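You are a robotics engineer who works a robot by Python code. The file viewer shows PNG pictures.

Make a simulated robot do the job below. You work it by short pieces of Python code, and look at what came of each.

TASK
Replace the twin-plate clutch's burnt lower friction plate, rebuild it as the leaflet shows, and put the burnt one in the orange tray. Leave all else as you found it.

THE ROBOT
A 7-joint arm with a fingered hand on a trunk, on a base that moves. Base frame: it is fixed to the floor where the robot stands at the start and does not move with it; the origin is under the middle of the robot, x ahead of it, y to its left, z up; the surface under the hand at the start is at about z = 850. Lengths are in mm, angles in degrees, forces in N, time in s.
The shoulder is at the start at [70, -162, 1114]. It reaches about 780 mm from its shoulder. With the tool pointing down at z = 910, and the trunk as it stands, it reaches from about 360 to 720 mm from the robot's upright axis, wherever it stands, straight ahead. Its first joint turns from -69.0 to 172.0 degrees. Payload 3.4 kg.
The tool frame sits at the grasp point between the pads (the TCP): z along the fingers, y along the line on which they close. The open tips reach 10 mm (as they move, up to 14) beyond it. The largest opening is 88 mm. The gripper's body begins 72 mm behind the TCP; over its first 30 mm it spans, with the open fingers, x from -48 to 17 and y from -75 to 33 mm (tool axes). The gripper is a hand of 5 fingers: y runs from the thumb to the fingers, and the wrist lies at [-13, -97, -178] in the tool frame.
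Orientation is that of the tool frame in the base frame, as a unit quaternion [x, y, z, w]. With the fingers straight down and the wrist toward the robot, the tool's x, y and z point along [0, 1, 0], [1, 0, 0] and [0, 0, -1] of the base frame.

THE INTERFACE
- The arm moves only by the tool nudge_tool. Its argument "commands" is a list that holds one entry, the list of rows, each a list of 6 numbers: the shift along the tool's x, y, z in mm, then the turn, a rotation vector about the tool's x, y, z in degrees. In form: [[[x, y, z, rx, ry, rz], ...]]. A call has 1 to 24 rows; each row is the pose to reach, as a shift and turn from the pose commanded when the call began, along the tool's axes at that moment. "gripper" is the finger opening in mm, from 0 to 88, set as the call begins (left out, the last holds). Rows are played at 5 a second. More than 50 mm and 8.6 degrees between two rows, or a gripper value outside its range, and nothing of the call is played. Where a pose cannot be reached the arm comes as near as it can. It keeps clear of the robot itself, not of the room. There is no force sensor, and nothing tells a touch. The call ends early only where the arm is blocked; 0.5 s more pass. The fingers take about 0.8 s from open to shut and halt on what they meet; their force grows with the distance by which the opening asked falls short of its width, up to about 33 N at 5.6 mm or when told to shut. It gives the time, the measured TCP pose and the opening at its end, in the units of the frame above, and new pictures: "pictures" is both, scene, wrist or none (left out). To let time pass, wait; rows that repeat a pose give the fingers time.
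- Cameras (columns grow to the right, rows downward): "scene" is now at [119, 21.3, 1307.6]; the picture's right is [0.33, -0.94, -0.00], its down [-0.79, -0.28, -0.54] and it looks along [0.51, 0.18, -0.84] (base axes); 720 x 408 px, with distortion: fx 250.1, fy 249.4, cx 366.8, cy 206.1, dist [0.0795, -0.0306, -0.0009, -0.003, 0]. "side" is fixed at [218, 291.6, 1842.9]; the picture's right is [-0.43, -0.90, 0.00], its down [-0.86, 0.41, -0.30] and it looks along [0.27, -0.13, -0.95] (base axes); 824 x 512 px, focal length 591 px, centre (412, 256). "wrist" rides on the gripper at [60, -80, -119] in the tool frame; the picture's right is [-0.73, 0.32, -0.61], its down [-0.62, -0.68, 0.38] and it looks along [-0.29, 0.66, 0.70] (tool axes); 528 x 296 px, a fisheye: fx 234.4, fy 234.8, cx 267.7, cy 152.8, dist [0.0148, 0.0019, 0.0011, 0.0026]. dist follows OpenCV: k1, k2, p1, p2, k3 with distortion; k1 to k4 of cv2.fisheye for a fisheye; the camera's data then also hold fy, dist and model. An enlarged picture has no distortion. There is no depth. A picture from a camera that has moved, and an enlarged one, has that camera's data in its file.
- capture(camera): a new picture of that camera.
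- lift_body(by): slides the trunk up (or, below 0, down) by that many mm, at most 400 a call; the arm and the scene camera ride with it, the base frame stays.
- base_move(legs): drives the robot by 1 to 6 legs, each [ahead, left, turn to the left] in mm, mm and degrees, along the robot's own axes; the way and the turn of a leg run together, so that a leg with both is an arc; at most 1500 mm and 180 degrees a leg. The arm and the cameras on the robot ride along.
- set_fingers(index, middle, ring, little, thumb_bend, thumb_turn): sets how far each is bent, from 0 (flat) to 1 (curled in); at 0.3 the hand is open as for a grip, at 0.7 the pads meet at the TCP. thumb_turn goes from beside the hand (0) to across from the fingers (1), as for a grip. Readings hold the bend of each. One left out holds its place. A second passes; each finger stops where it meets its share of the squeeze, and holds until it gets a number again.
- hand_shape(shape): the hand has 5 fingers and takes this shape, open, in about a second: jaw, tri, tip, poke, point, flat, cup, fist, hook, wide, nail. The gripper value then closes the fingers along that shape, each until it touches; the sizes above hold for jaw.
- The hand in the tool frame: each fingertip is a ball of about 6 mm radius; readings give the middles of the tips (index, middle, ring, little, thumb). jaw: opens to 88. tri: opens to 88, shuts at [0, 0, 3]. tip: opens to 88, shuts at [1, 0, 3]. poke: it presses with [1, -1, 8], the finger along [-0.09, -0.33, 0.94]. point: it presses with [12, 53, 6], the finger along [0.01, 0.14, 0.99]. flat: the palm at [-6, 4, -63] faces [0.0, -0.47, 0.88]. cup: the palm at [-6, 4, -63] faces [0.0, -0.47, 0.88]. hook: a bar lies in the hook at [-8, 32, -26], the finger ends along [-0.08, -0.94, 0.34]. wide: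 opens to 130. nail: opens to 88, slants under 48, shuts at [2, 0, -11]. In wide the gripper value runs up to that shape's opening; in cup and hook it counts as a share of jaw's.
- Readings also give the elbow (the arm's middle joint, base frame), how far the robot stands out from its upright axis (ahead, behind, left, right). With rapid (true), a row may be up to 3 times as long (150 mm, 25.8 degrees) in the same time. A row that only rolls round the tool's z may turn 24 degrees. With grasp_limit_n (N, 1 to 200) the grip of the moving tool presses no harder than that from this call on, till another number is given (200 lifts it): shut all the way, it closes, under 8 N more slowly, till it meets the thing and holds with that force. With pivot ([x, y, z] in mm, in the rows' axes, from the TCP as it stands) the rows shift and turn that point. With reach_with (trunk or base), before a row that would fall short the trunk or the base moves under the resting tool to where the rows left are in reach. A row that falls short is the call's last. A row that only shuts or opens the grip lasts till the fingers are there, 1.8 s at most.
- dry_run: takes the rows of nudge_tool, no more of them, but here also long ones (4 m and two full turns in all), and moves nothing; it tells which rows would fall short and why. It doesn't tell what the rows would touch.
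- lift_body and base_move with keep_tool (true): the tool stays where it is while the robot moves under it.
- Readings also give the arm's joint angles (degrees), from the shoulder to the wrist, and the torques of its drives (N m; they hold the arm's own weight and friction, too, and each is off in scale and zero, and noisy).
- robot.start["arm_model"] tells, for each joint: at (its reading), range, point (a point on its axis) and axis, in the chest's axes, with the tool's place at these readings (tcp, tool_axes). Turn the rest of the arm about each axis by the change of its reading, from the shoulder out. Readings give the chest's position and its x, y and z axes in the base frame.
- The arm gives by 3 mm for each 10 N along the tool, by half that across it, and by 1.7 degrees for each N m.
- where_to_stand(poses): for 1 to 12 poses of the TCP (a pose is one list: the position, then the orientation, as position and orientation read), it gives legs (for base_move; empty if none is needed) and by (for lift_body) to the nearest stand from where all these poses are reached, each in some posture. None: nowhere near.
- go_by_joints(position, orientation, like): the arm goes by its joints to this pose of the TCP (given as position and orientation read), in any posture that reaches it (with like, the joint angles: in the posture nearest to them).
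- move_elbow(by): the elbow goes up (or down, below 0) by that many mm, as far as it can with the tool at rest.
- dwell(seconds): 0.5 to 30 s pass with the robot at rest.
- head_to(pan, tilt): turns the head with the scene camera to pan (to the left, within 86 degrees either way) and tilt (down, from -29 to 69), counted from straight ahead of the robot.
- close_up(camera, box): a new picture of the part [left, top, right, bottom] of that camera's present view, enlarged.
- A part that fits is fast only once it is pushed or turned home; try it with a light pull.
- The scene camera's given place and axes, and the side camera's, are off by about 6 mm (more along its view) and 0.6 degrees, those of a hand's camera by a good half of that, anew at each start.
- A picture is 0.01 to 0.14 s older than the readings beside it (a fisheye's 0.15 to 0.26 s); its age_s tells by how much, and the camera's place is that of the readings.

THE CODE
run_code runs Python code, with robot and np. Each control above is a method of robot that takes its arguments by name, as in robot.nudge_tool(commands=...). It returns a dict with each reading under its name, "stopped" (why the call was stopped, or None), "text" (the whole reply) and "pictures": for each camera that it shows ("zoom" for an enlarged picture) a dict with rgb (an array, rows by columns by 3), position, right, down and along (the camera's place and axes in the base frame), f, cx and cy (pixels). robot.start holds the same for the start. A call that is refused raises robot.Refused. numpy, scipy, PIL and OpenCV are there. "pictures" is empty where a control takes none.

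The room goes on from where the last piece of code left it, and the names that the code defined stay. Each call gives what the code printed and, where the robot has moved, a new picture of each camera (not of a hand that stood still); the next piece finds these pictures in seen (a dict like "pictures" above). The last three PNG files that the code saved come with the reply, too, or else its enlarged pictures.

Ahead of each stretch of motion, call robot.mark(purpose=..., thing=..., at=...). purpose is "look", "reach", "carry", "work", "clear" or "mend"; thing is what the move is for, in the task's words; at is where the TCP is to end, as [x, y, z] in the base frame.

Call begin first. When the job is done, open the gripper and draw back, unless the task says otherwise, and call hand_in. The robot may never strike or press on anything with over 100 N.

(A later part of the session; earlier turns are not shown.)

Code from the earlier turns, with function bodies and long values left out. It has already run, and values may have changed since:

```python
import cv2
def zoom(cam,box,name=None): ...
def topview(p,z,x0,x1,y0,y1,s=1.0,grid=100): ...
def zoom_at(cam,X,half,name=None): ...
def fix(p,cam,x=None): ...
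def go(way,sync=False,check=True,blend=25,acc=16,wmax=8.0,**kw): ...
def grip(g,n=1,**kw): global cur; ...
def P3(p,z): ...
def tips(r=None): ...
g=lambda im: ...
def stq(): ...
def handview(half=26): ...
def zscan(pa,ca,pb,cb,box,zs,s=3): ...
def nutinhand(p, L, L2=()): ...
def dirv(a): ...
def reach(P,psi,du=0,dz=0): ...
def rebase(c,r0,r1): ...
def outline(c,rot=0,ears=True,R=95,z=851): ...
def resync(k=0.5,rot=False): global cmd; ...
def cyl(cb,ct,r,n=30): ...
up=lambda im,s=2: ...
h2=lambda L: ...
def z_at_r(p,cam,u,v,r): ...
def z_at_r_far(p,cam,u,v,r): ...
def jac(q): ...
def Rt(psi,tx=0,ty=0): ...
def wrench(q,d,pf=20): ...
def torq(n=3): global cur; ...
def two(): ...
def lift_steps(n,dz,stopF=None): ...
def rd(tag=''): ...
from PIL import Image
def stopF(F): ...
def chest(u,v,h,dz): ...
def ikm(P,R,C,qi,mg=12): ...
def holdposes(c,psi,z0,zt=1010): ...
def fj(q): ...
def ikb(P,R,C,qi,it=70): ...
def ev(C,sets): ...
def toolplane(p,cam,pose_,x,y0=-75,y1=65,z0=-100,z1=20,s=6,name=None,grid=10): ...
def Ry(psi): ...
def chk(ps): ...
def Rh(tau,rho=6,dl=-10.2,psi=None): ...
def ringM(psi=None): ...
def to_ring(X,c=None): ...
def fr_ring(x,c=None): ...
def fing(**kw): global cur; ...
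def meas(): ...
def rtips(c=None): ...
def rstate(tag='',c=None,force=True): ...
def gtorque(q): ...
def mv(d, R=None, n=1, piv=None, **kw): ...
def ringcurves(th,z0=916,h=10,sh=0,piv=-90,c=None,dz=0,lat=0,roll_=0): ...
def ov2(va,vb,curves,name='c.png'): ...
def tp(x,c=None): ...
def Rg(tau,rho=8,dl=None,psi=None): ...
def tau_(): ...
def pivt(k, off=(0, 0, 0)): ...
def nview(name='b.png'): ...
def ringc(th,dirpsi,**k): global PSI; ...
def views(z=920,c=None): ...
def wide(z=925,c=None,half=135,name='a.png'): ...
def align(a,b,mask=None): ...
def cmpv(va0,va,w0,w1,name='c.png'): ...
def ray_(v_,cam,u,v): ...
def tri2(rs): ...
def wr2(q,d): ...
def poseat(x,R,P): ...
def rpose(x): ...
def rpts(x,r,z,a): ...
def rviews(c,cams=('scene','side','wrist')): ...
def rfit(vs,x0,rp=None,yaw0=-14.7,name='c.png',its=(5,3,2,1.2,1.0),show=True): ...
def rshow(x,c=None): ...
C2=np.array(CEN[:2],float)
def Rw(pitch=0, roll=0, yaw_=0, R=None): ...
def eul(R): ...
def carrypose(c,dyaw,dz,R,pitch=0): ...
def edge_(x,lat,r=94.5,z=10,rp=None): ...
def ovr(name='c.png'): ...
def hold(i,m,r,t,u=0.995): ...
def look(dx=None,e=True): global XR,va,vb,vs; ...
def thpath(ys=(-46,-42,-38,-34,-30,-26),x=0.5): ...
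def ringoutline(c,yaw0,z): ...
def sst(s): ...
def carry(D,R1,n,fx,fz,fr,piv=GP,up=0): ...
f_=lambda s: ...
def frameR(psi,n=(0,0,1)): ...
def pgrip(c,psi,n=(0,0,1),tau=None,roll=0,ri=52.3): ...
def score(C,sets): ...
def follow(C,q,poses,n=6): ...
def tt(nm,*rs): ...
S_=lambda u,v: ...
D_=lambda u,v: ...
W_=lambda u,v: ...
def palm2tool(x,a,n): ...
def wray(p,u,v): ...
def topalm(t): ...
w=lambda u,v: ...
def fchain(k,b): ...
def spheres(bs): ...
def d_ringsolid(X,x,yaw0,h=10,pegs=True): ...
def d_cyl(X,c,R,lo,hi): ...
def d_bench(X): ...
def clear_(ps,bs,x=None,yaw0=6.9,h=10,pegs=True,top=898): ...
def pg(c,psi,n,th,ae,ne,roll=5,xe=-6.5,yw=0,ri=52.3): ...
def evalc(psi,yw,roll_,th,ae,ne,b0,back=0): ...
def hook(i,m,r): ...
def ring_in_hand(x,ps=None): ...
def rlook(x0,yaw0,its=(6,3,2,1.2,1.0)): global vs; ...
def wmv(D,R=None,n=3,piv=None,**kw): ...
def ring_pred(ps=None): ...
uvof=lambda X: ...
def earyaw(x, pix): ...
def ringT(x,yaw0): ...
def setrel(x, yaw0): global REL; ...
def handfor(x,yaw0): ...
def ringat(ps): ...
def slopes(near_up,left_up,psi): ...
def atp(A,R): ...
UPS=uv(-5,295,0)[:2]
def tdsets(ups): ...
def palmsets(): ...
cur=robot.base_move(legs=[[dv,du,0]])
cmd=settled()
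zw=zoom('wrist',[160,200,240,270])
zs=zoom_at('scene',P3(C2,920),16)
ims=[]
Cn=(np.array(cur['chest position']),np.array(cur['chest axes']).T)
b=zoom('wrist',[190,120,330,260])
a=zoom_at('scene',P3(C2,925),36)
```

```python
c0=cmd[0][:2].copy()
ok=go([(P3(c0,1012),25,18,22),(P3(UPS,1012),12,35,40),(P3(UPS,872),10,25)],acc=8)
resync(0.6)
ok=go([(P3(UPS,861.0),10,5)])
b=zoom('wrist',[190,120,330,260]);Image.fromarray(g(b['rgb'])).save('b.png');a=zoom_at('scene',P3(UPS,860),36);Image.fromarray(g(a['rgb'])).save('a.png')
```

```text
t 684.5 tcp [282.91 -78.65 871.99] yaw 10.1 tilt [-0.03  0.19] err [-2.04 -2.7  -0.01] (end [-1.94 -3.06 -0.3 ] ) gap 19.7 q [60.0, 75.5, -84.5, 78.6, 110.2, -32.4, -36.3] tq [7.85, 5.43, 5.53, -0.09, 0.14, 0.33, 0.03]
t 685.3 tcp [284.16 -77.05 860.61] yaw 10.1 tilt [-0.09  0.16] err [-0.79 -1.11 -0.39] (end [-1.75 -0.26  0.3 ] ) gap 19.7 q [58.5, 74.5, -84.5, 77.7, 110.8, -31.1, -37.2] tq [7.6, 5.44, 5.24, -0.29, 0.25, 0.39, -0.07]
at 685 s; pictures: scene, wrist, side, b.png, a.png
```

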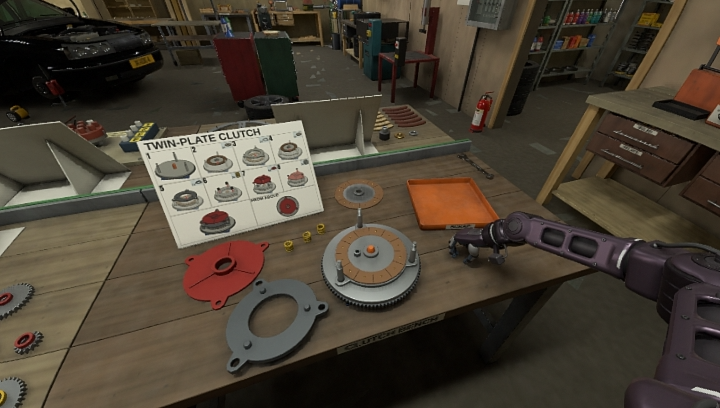

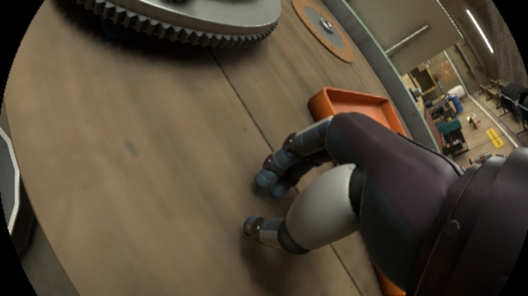

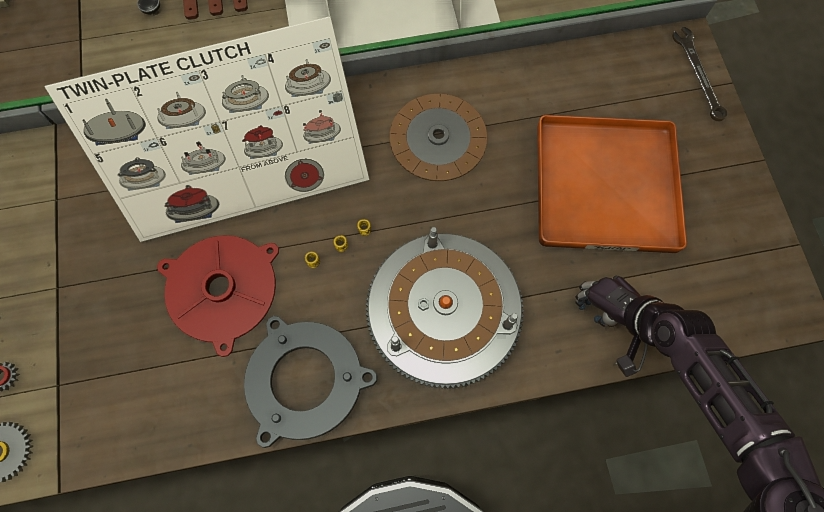

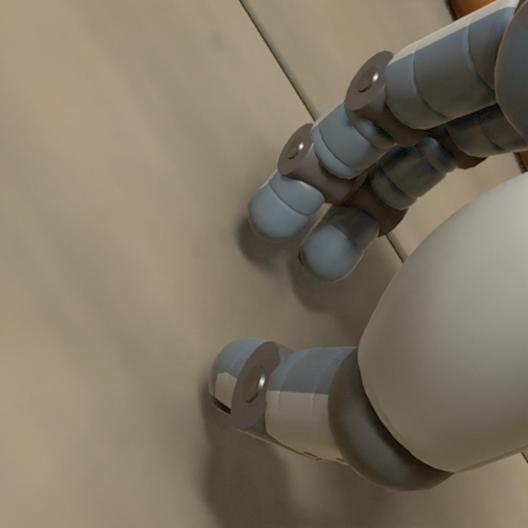

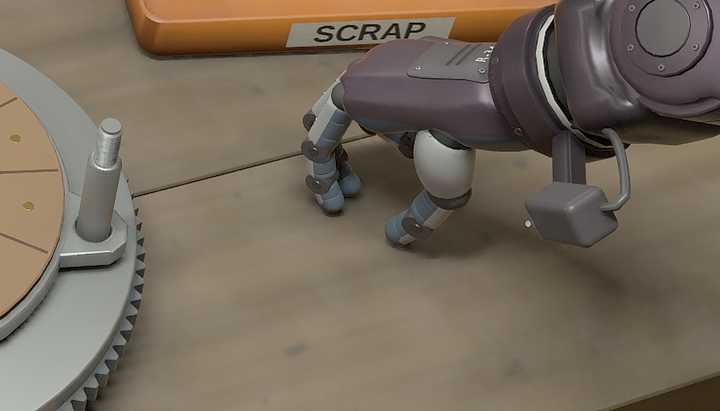

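```python
zs=zoom_at('scene',P3(C2,920),22);zd=zoom_at('side',P3(C2,920),42);Image.fromarray(g(zs['rgb'])).save('a.png');Image.fromarray(g(zd['rgb'])).save('b.png')
ims=[]
for p_,cam in((zs,'scene'),(zd,'side')):
    im=g(topview(fix(p_,cam),926.5,C2[0]-25,C2[0]+25,C2[1]+10,C2[1]+60,10,0));ims.append(im)
Image.fromarray(np.hstack(ims)).save('c.png')
```

```text
at 685 s; pictures: a.png, b.png, c.png
```

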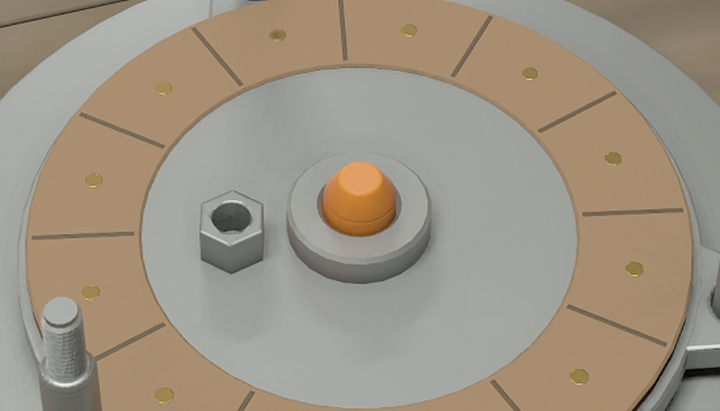

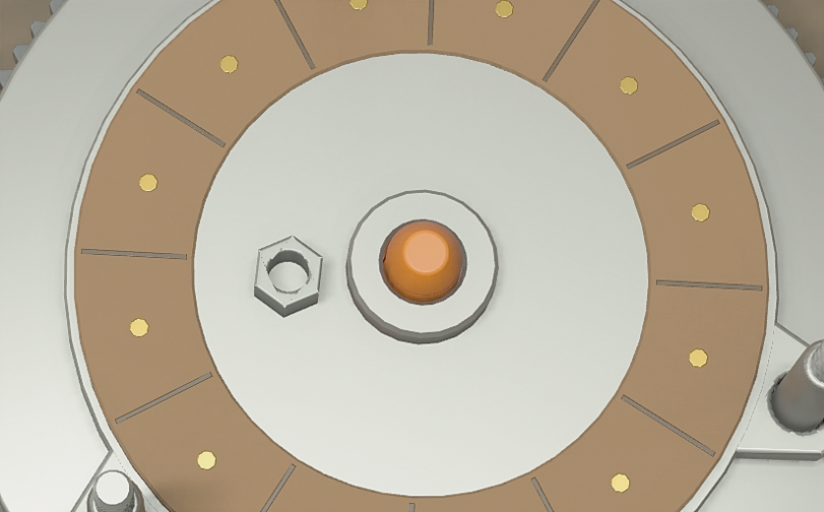

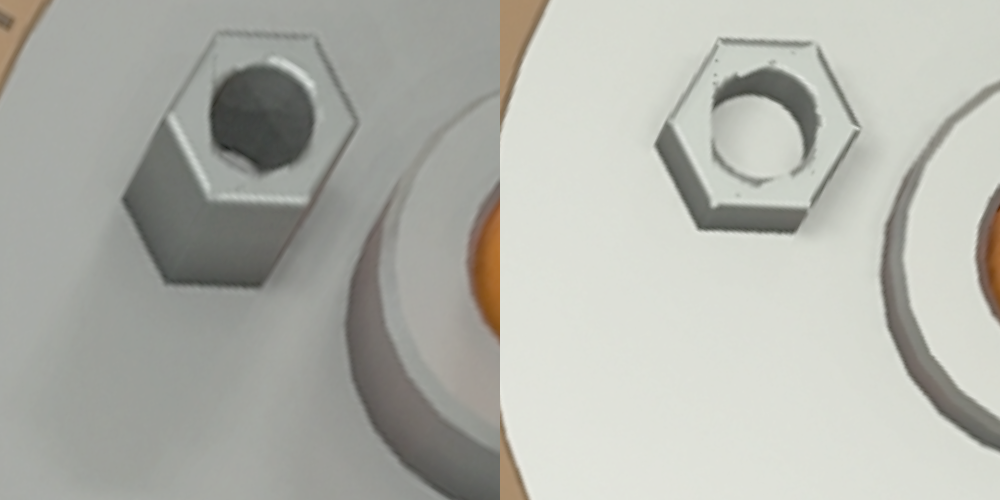

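```python
NA1=np.array([C2[0]+12.9,C2[1]+33.6]);NA2=np.array([498.,-2.])
robot.mark(purpose='mend',thing='loose nut on the upper friction plate',at=[float(NA1[0]),float(NA1[1]),925.])
ok=go([(P3(UPS+[10,15],1010),8,45,70),(P3(NA1,1010),0,45,45),(P3(NA1,940),0,30)],gripper=30,grasp_limit_n=8)
resync(0.7)
ok=go([(P3(NA1,925.3),0,7)])
print((tips()[[0,1,4]]-P3(NA1,0)).round(1))
b=handview(30);Image.fromarray(g(b['rgb'])).save('b.png')
```

```text
t 688.4 tcp [408.82 183.28 939.92] yaw 0.1 tilt [-0.09 -0.07] err [ 1.77 -0.05 -0.08] (end [ 0.56 -1.83 -1.1 ] ) gap 28.4 q [72.0, 48.1, -84.0, 105.2, 48.2, -60.7, 51.7] tq [10.93, 0.64, 6.09, 0.59, -0.17, 0.37, -0.04]
t 689.4 tcp [408.05 184.63 924.28] yaw 0.0 tilt [-0.15 -0.02] err [ 1.    1.3  -1.02] (end [ 0.96  1.17 -1.1 ] ) gap 28.4 q [70.2, 47.6, -84.4, 104.6, 46.2, -59.5, 52.5] tq [11.25, 0.79, 5.81, 0.86, -0.28, 0.29, -0.01]
[[ 21.2   8.  921. ]
 [ 22.1  -6.7 921. ]
 [-20.4   1.8 922.1]]
at 689 s; pictures: scene, wrist, side, b.png
```

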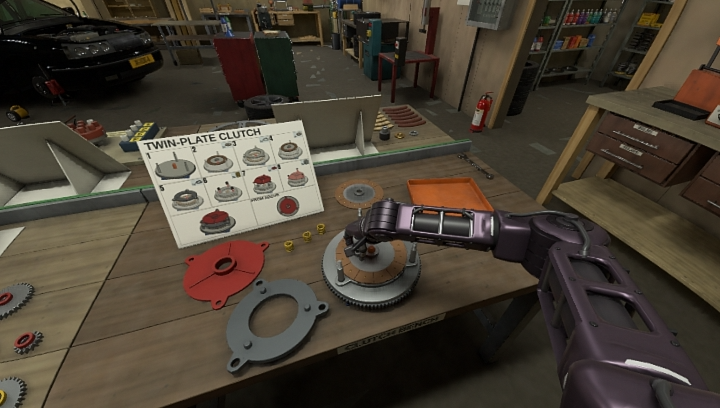

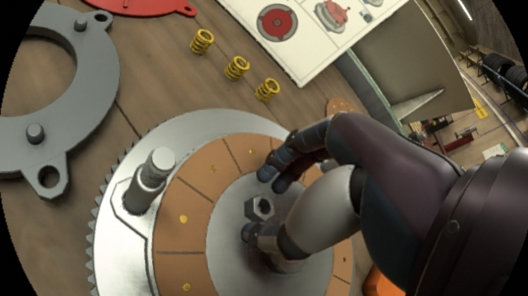

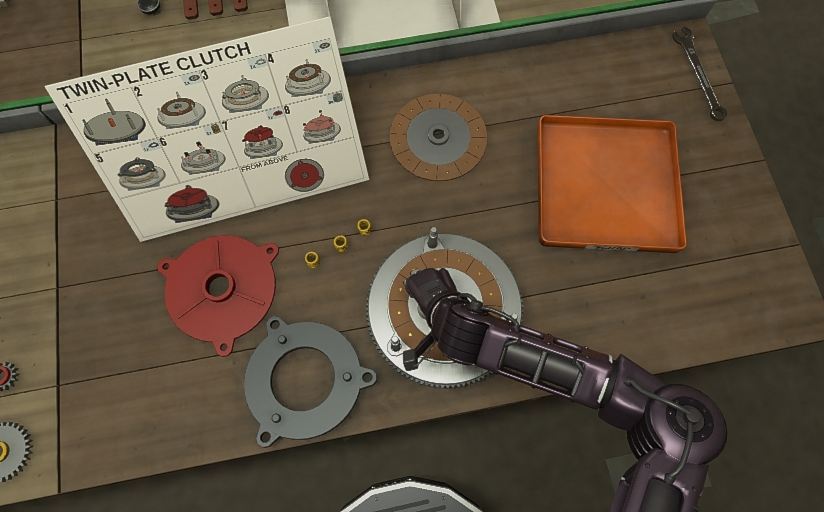

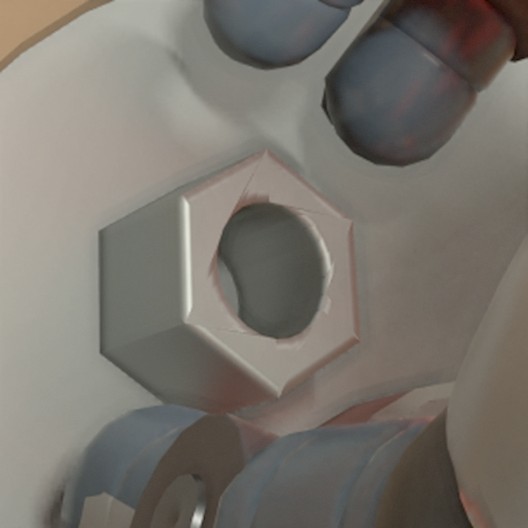

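```python
print(nutinhand(b,[(267,150),(352,222),(358,342),(280,395),(188,322),(185,197)],[(100,231),(101,352)]))
grip(9.5,3,grasp_limit_n=8)
assert 11<cur['finger_gap']<19
robot.mark(purpose='carry',thing='loose nut',at=[float(NA2[0]),float(NA2[1]),862.])
ok=go([(P3(NA1,1008),0,30,35),(P3(NA2,1008),10,45,45),(P3(NA2,876),15,35)])
assert cur['finger_gap']>11
resync(0.7)
ok=go([(P3(NA2,860.8),15,6)])
b=handview(30);Image.fromarray(g(b['rgb'])).save('b.png')
```

```text
(array([-2.09, -1.12,  2.3 ,  2.96]), np.float64(0.165634693748693))
t 691.0 tcp [405.91 182.94 926.3 ] yaw 0.0 tilt [-0.16 -0.05] err [-1.14 -0.39  1.  ] (end [-1.14  0.97 -0.5 ] ) gap 12.7 q [70.1, 47.8, -84.4, 104.7, 46.1, -59.4, 52.5] tq [11.22, 1.23, 5.66, 0.78, -0.2, 0.26, 0.01]
tips [[6.4, 8.7, 3.0], [-6.6, 12.6, 3.1], [-21.3, -6.4, -51.9], [-30.2, -6.0, -57.6], [-0.1, -12.0, 2.4]]
DRY would fall short: row 12, 13 (row 12: the arm is stretched; short by 12.0 mm and 0.0 degrees; the last pose is in reach with the trunk moved by -50.0 mm; with reach_with the robot looks for a place from which the rows are in reach)
fingertips at the last pose, as now bent (base frame): [[503.0, 8.0, 873.0], [510.0, -4.0, 873.0], [496.0, -22.0, 928.0], [499.0, -31.0, 933.0], [484.0, -4.0, 874.0]]
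Traceback (most recent call last):
  File "code269", line 5, in <module>
    ok=go([(P3(NA1,1008),0,30,35),(P3(NA2,1008),10,45,45),(P3(NA2,876),15,35)])
  File "code18", line 49, in go
    if s: print('DRY',t);raise RuntimeError('unreachable')
                         ^^^^^^^^^^^^^^^^^^^^^^^^^^^^^^^^^
RuntimeError: unreachable
at 691 s; pictures: scene, wrist, side
```

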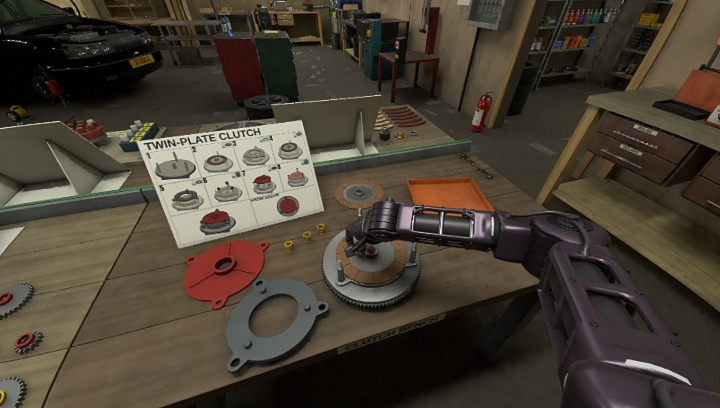

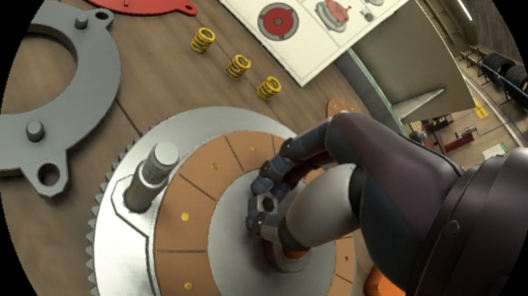

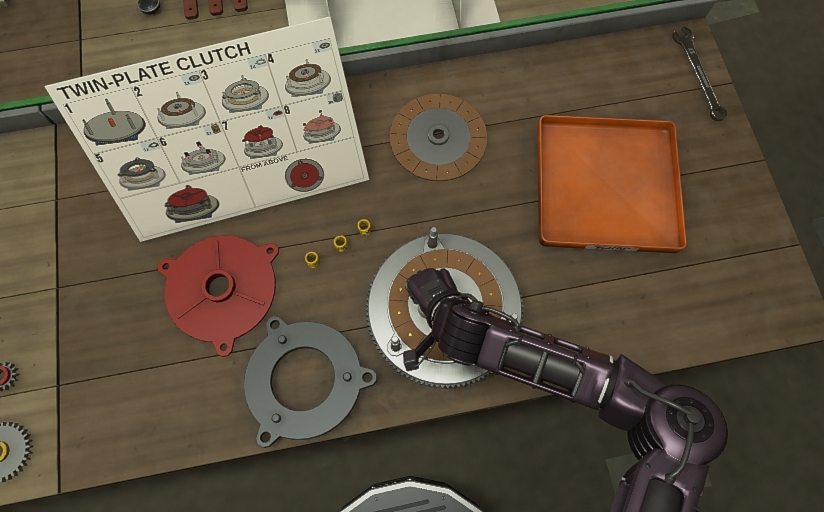

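```python
NA2=np.array([506.,300.])
robot.mark(purpose='carry',thing='loose nut',at=[float(NA2[0]),float(NA2[1]),862.])
ok=go([(P3(NA1,1005),0,25,35),(P3(NA2,1005),0,40,45),(P3(NA2,876),0,35)])
print(cur['fingertips'])
b=handview(30);Image.fromarray(g(b['rgb'])).save('b.png')
```

```text
t 693.8 tcp [504.85 301.   875.85] yaw 0.1 tilt [-0.18 -0.02] err [-1.15  1.   -0.15] (end [-2.1  0.6 -2. ] ) gap 11.6 q [69.0, 18.2, -87.6, 73.4, 42.4, -55.5, 54.1] tq [13.56, -1.17, 5.35, 1.13, -0.28, 0.21, 0.03]
[[6.4, 8.7, 3.0], [-8.5, 11.8, 4.2], [-20.6, -3.6, -55.0], [-31.3, -4.8, -59.6], [0.5, -11.9, 1.8]]
at 694 s; pictures: scene, wrist, side, b.png
```

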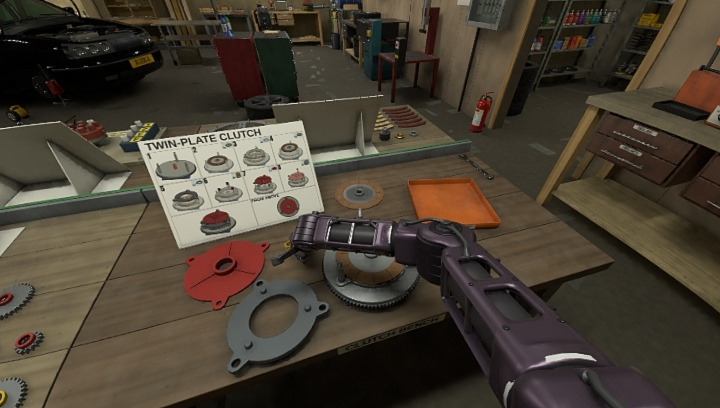

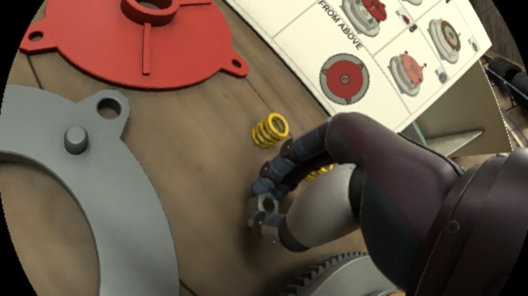

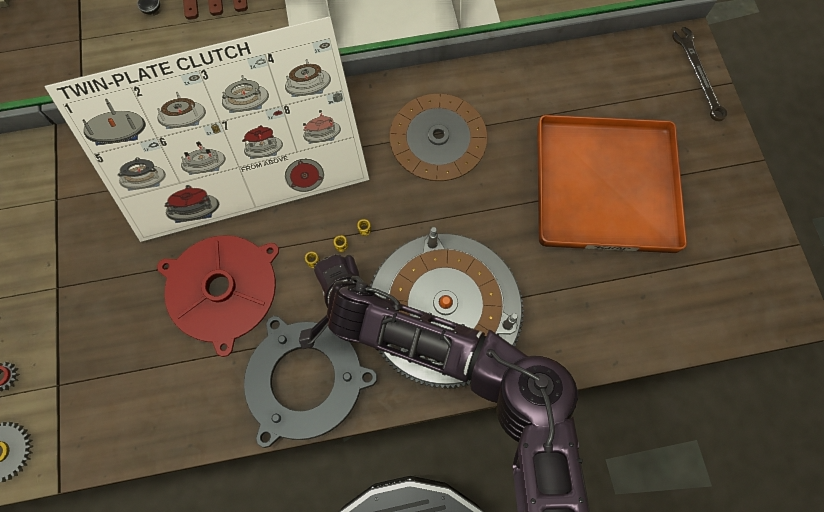

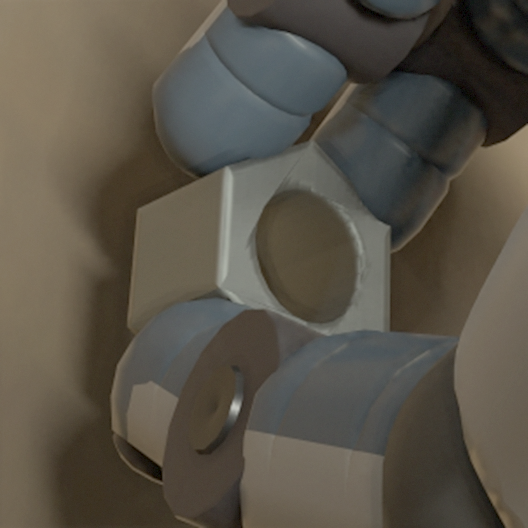

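```python
resync(0.5)
ok=go([(P3(NA2,861.3),0,6)])
robot.mark(purpose='clear',thing='loose nut',at=[float(NA2[0]),float(NA2[1]),1000.])
grip(30,2)
ok=go([(P3(NA2,885),0,15)])
zn=handview(34);Image.fromarray(g(zn['rgb'])).save('b.png')
robot.mark(purpose='reach',thing='upper friction plate',at=[float(C2[0]),float(C2[1]),922.])
ok=go([(P3(NA2,1005),5,45,50),(P3(C2,1005),22,45,40),(P3(C2,965),25,30)])
cur=robot.hand_shape(shape='nail');print(cur['fingertips'],cur['bend'],cur['finger_gap'])
resync(0.7)
ok=go([(P3(C2,945),25,8)],gripper=47)
print(cur['fingertips'],cur['bend']);print((tips()[[0,1,4]]-P3(C2,0)).round(1))
a=zoom_at('scene',P3(C2,935),16);Image.fromarray(g(a['rgb'])).save('a.png');c=zoom('wrist',[200,120,330,270]);Image.fromarray(g(c['rgb'])).save('c.png')
```

```text
t 694.7 tcp [505.58 299.6  863.5 ] yaw 0.1 tilt [-0.2   0.08] err [-0.42 -0.4   2.2 ] (end [-0.4  0.4  0.5] ) gap 11.7 q [67.7, 17.4, -87.7, 71.2, 41.6, -53.8, 53.6] tq [13.52, -1.04, 4.93, 0.74, -0.11, 0.35, -0.06]
t 696.3 tcp [505.84 299.56 863.39] yaw 0.0 tilt [-0.2   0.09] err [-0.16 -0.44  2.09] (end [-0.1  0.4  0.5] ) gap 30.9 q [67.8, 17.4, -87.7, 71.1, 41.6, -53.7, 53.6] tq [14.11, -0.84, 5.17, 1.01, -0.16, 0.26, -0.02]
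tips [[6.9, 21.5, 2.8], [-8.6, 21.1, 3.6], [-21.2, -5.8, -46.1], [-30.5, -6.6, -51.6], [-0.5, -22.0, 2.4]]
t 697.3 tcp [506.86 300.26 885.46] yaw -0.0 tilt [-0.17 -0.02] err [0.86 0.26 0.46] (end [ 0.6  1.  -0.8] ) gap 30.9 q [69.7, 18.3, -86.6, 73.9, 43.0, -56.7, 53.4] tq [14.31, -1.19, 5.34, 0.37, -0.12, 0.27, -0.1]
t 699.8 tcp [393.08 149.63 963.96] yaw 25.2 tilt [0.19 0.12] err [-1.06 -0.1  -1.04] (end [-0.54  0.87 -0.8 ] ) gap 30.9 q [74.5, 55.8, -81.9, 100.2, 76.4, -49.9, 6.8] tq [10.81, 1.55, 6.31, 0.5, 0.04, 0.39, 0.03]
[[1.4, 48.2, 2.6], [-8.3, -3.0, -38.0], [-21.2, -5.8, -46.1], [-30.5, -6.6, -51.6], [0.6, -50.1, 1.9]] [0.31, 0.92, 0.95, 0.96, 0.33, 0.97] 81.3
t 701.9 tcp [394.9  149.32 947.58] yaw 25.2 tilt [0.15 0.16] err [ 0.76 -0.41  2.58] (end [ 0.36 -0.13  2.9 ] ) gap 50.8 q [72.6, 55.2, -82.3, 98.9, 75.3, -48.0, 6.3] tq [10.58, 1.86, 6.19, 0.33, 0.1, 0.48, -0.03]
[[0.1, 29.6, -7.8], [-8.0, -3.1, -40.2], [-21.2, -6.2, -47.2], [-30.1, -6.9, -52.9], [0.7, -28.9, -9.2]] [0.55, 0.94, 0.95, 0.97, 0.38, 1.0]
[[ 27.5  12.3 955.5]
 [  1.3  -9.1 987.8]
 [-25.7 -12.1 956.7]]
at 702 s; pictures: scene, wrist, side, b.png, a.png, c.png
```

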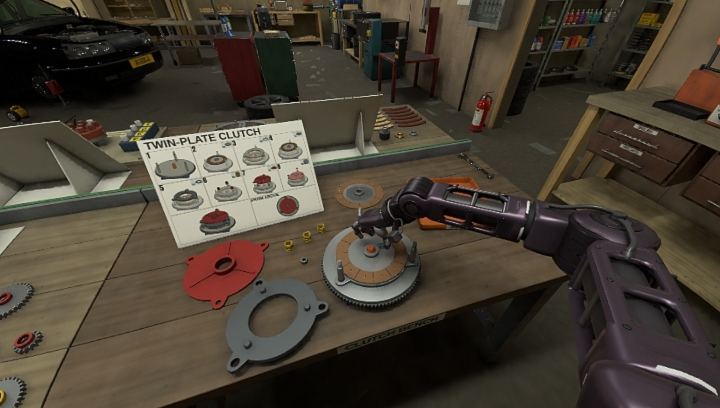

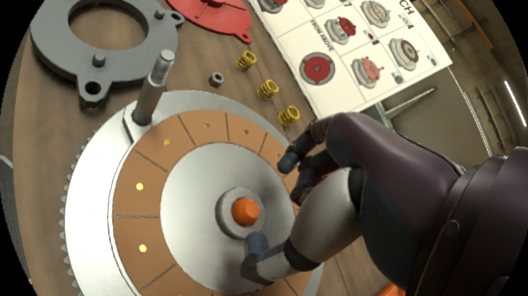

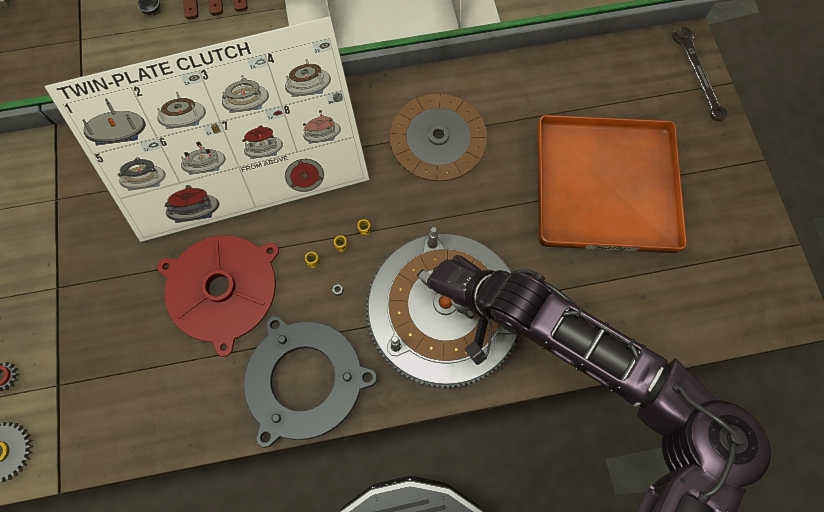

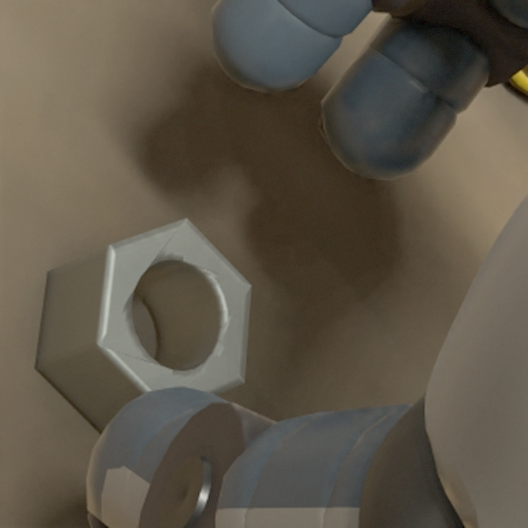

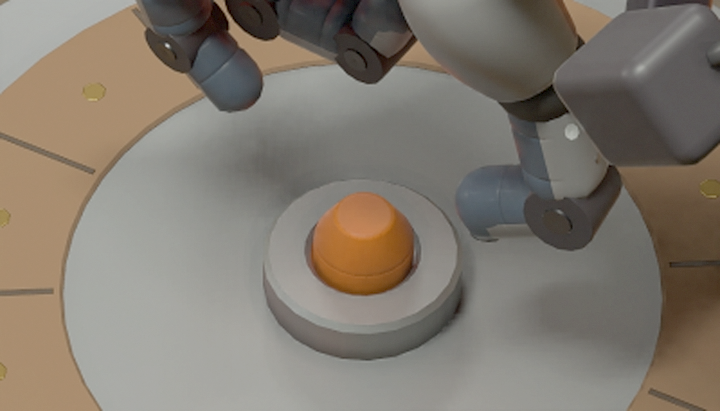

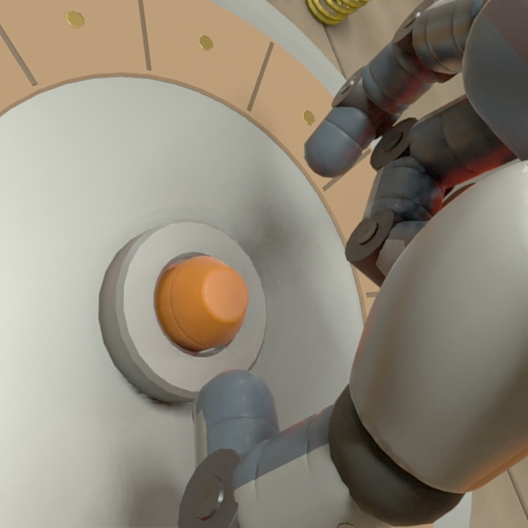

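```python
resync(0.8)
ok=go([(P3(C2,917),25,12)])
print(cur['fingertips'],cur['bend']);print((tips()[[0,1,4]]-P3(C2,0)).round(1))
resync(0.6)
ok=go([(P3(C2,913),25,3)])
print(cur['fingertips'],cur['bend']);print((tips()[[0,1,4]]-P3(C2,0)).round(1))
a=zoom_at('scene',P3(C2,925),13);Image.fromarray(g(a['rgb'])).save('a.png');c=zoom('wrist',[220,130,330,270]);Image.fromarray(g(c['rgb'])).save('c.png')
```

```text
t 702.9 tcp [395.89 148.84 917.42] yaw 25.1 tilt [0.07 0.2 ] err [ 1.75 -0.9   0.42] (end [1.36 1.37 0.2 ] ) gap 45.9 q [69.2, 54.0, -83.0, 96.7, 73.1, -44.7, 5.9] tq [10.89, 1.45, 6.02, 0.67, 0.01, 0.49, 0.05]
[[0.1, 29.4, -10.8], [-7.0, -3.3, -39.0], [-21.2, -6.2, -45.9], [-31.0, -6.2, -52.1], [1.8, -30.2, -10.7]] [0.56, 0.93, 0.95, 0.96, 0.38, 1.0]
[[ 28.3  11.6 928.3]
 [  1.7  -8.8 956.4]
 [-26.4 -12.1 928. ]]
t 703.6 tcp [393.08 150.   913.81] yaw 25.2 tilt [0.24 0.22] err [-1.07  0.27  0.81] (end [0.06 0.47 0.  ] ) gap 45.9 q [68.7, 54.1, -83.1, 96.7, 72.6, -44.1, 5.9] tq [9.36, 1.76, 5.33, 0.22, 0.17, 0.25, -0.09]
[[0.1, 29.4, -10.8], [-7.0, -3.3, -39.0], [-21.2, -6.2, -45.9], [-31.0, -6.2, -52.1], [1.8, -30.2, -10.7]] [0.56, 0.93, 0.95, 0.96, 0.38, 1.0]
[[ 25.5  12.8 924.8]
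 [ -1.2  -7.6 952.8]
 [-29.2 -11.  924.3]]
at 704 s; pictures: scene, wrist, side, a.png, c.png
```

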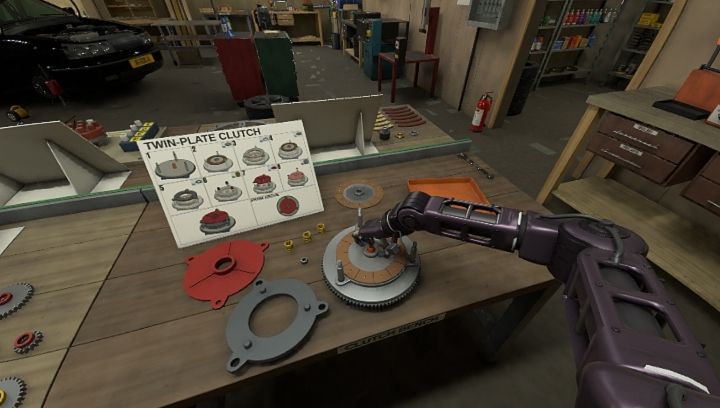

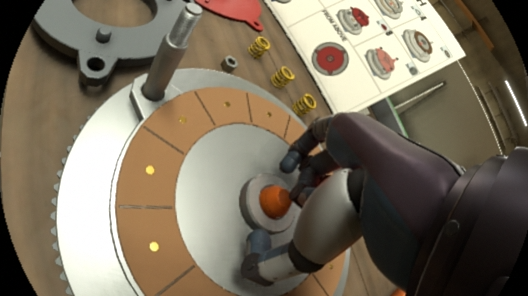

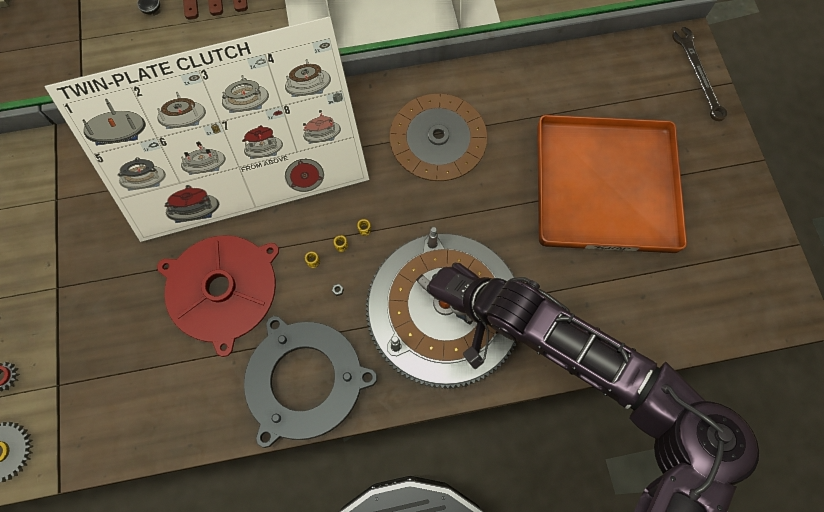

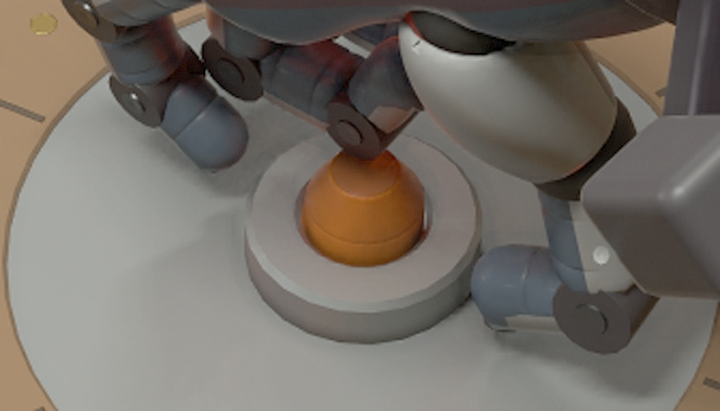

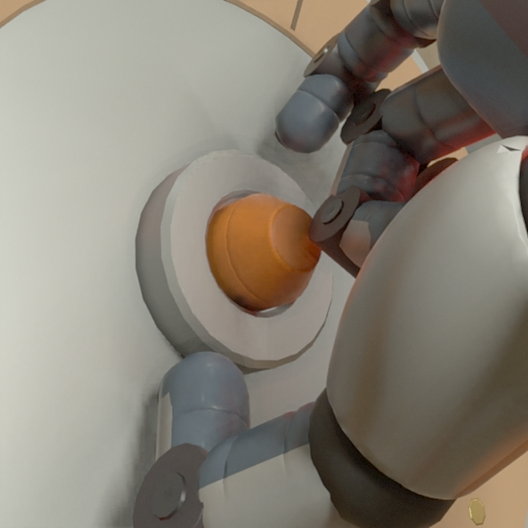

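```python
ok=go([(cmd[0]+[0.6,0,-4.2],cmd[1],3)])
print(cur['fingertips'],cur['bend']);print((tips()[[0,1,4]]-P3(C2,0)).round(1))
grip(15,4,grasp_limit_n=16);print((tips()[[0,1,4]]-P3(C2,0)).round(1))
BOXH=[220,150,320,250]
h0=zoom('wrist',BOXH);a0=zoom_at('scene',P3(C2,925),13)
robot.mark(purpose='carry',thing='upper friction plate',at=[float(UPS[0]),float(UPS[1]),855.])
ok=go([(cmd[0]+[0,0,9],cmd[1],4)]);print(cur['fingertips'])
h1=zoom('wrist',BOXH);a1=zoom_at('scene',P3(C2,925),13)
Image.fromarray(np.hstack([g(h0['rgb']),g(h1['rgb'])])).save('b.png');Image.fromarray(np.hstack([g(a0['rgb']),g(a1['rgb'])])).save('a.png')
```

```text
t 704.5 tcp [395.94 147.99 909.8 ] yaw 25.0 tilt [0.15 0.07] err [ 1.19 -1.74  1.  ] (end [ 0.16 -1.23  0.5 ] ) gap 45.9 q [68.3, 53.9, -83.1, 95.9, 72.8, -43.7, 5.3] tq [7.24, 1.19, 3.18, 1.17, 0.46, -0.27, -0.01]
[[0.1, 29.4, -10.8], [-6.9, -3.9, -41.4], [-21.2, -6.2, -45.9], [-31.0, -6.2, -52.1], [1.8, -30.2, -10.7]] [0.56, 0.94, 0.95, 0.96, 0.38, 1.0]
[[ 28.4  10.8 920.7]
 [  1.1  -9.7 951.2]
 [-26.4 -12.9 920.4]]
t 706.0 tcp [395.59 148.37 910.41] yaw 25.1 tilt [0.36 0.22] err [ 0.84 -1.37  1.61] (end [-0.24 -1.43 -0.4 ] ) gap 33.8 q [68.2, 53.9, -83.1, 95.9, 72.7, -43.5, 5.3] tq [8.41, 1.53, 3.83, 1.43, 0.43, -0.11, 0.0]
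tips [[1.0, 21.8, -11.0], [-6.6, -3.1, -48.1], [-20.9, -5.9, -52.1], [-30.4, -6.8, -57.4], [-0.5, -24.6, -11.4]]
[[ 20.7   8.7 921.6]
 [  1.1  -8.8 958.5]
 [-20.7 -12.3 921.6]]
t 707.0 tcp [395.1  147.82 913.42] yaw 25.1 tilt [-0.07  0.09] err [ 0.36 -1.91 -4.38] (end [-0.54 -1.23 -4.1 ] ) gap 31.5 q [68.7, 54.1, -82.9, 96.6, 72.9, -44.4, 5.7] tq [13.21, 1.5, 7.5, 1.98, 0.5, 0.72, 0.11]
[[0.8, 21.9, -10.3], [-6.9, -1.9, -49.2], [-20.7, -4.8, -55.5], [-30.3, -5.2, -58.7], [0.9, -23.8, -10.6]]
at 707 s; pictures: scene, wrist, side, b.png, a.png
```

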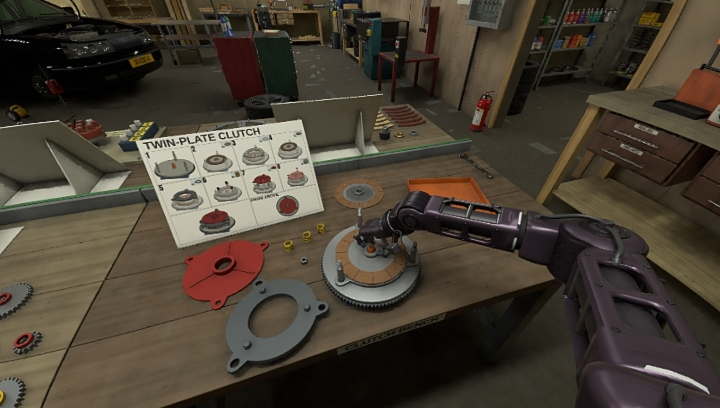

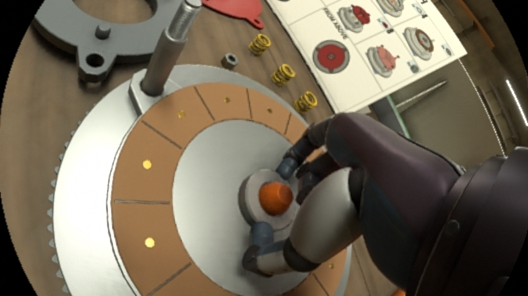

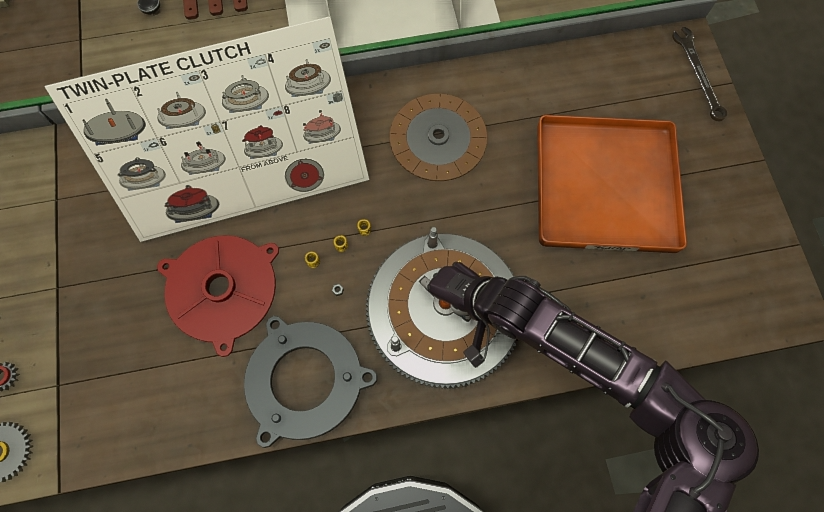

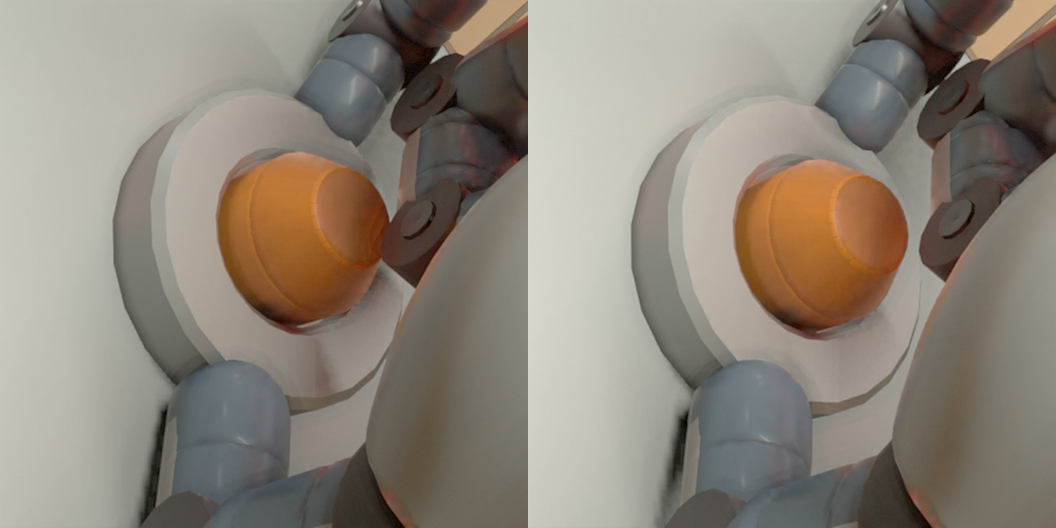

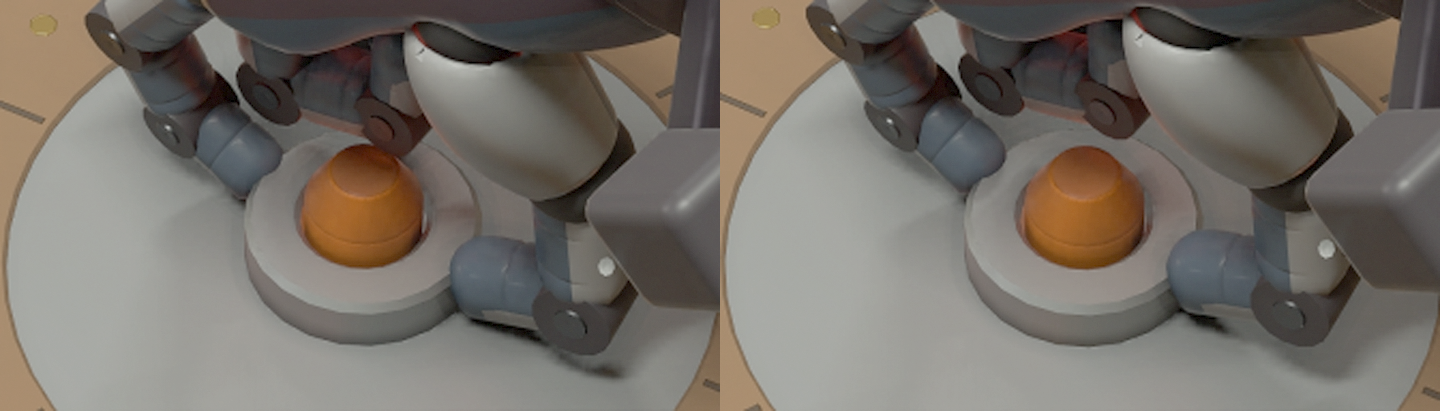

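```python
ok=go([(cmd[0]+[0,0.8,5],cmd[1],3)]);print(cur['fingertips']);print((tips()[[0,1,4]]-P3(C2,0)).round(1))
h2=zoom('wrist',BOXH);a2=zoom_at('scene',P3(C2,925),13)
Image.fromarray(np.hstack([g(h1['rgb']),g(h2['rgb'])])).save('b.png');Image.fromarray(np.hstack([g(a1['rgb']),g(a2['rgb'])])).save('a.png')
```

```text
t 707.7 tcp [394.66 149.68 919.31] yaw 25.0 tilt [-0.08  0.08] err [-0.08 -0.85 -3.49] (end [-1.04 -1.33 -4.2 ] ) gap 31.0 q [69.2, 54.3, -82.6, 97.4, 72.8, -45.3, 6.3] tq [12.63, 0.68, 7.31, 2.59, 0.83, 0.87, 0.11]
[[1.8, 22.8, -8.7], [-6.9, -1.9, -49.2], [-20.7, -4.8, -55.5], [-30.3, -5.2, -58.7], [1.5, -24.6, -10.9]]
[[ 20.4  11.2 928. ]
 [  1.8  -7.2 968.5]
 [-22.4  -9.1 930.2]]
at 708 s; pictures: scene, wrist, side, b.png, a.png
```

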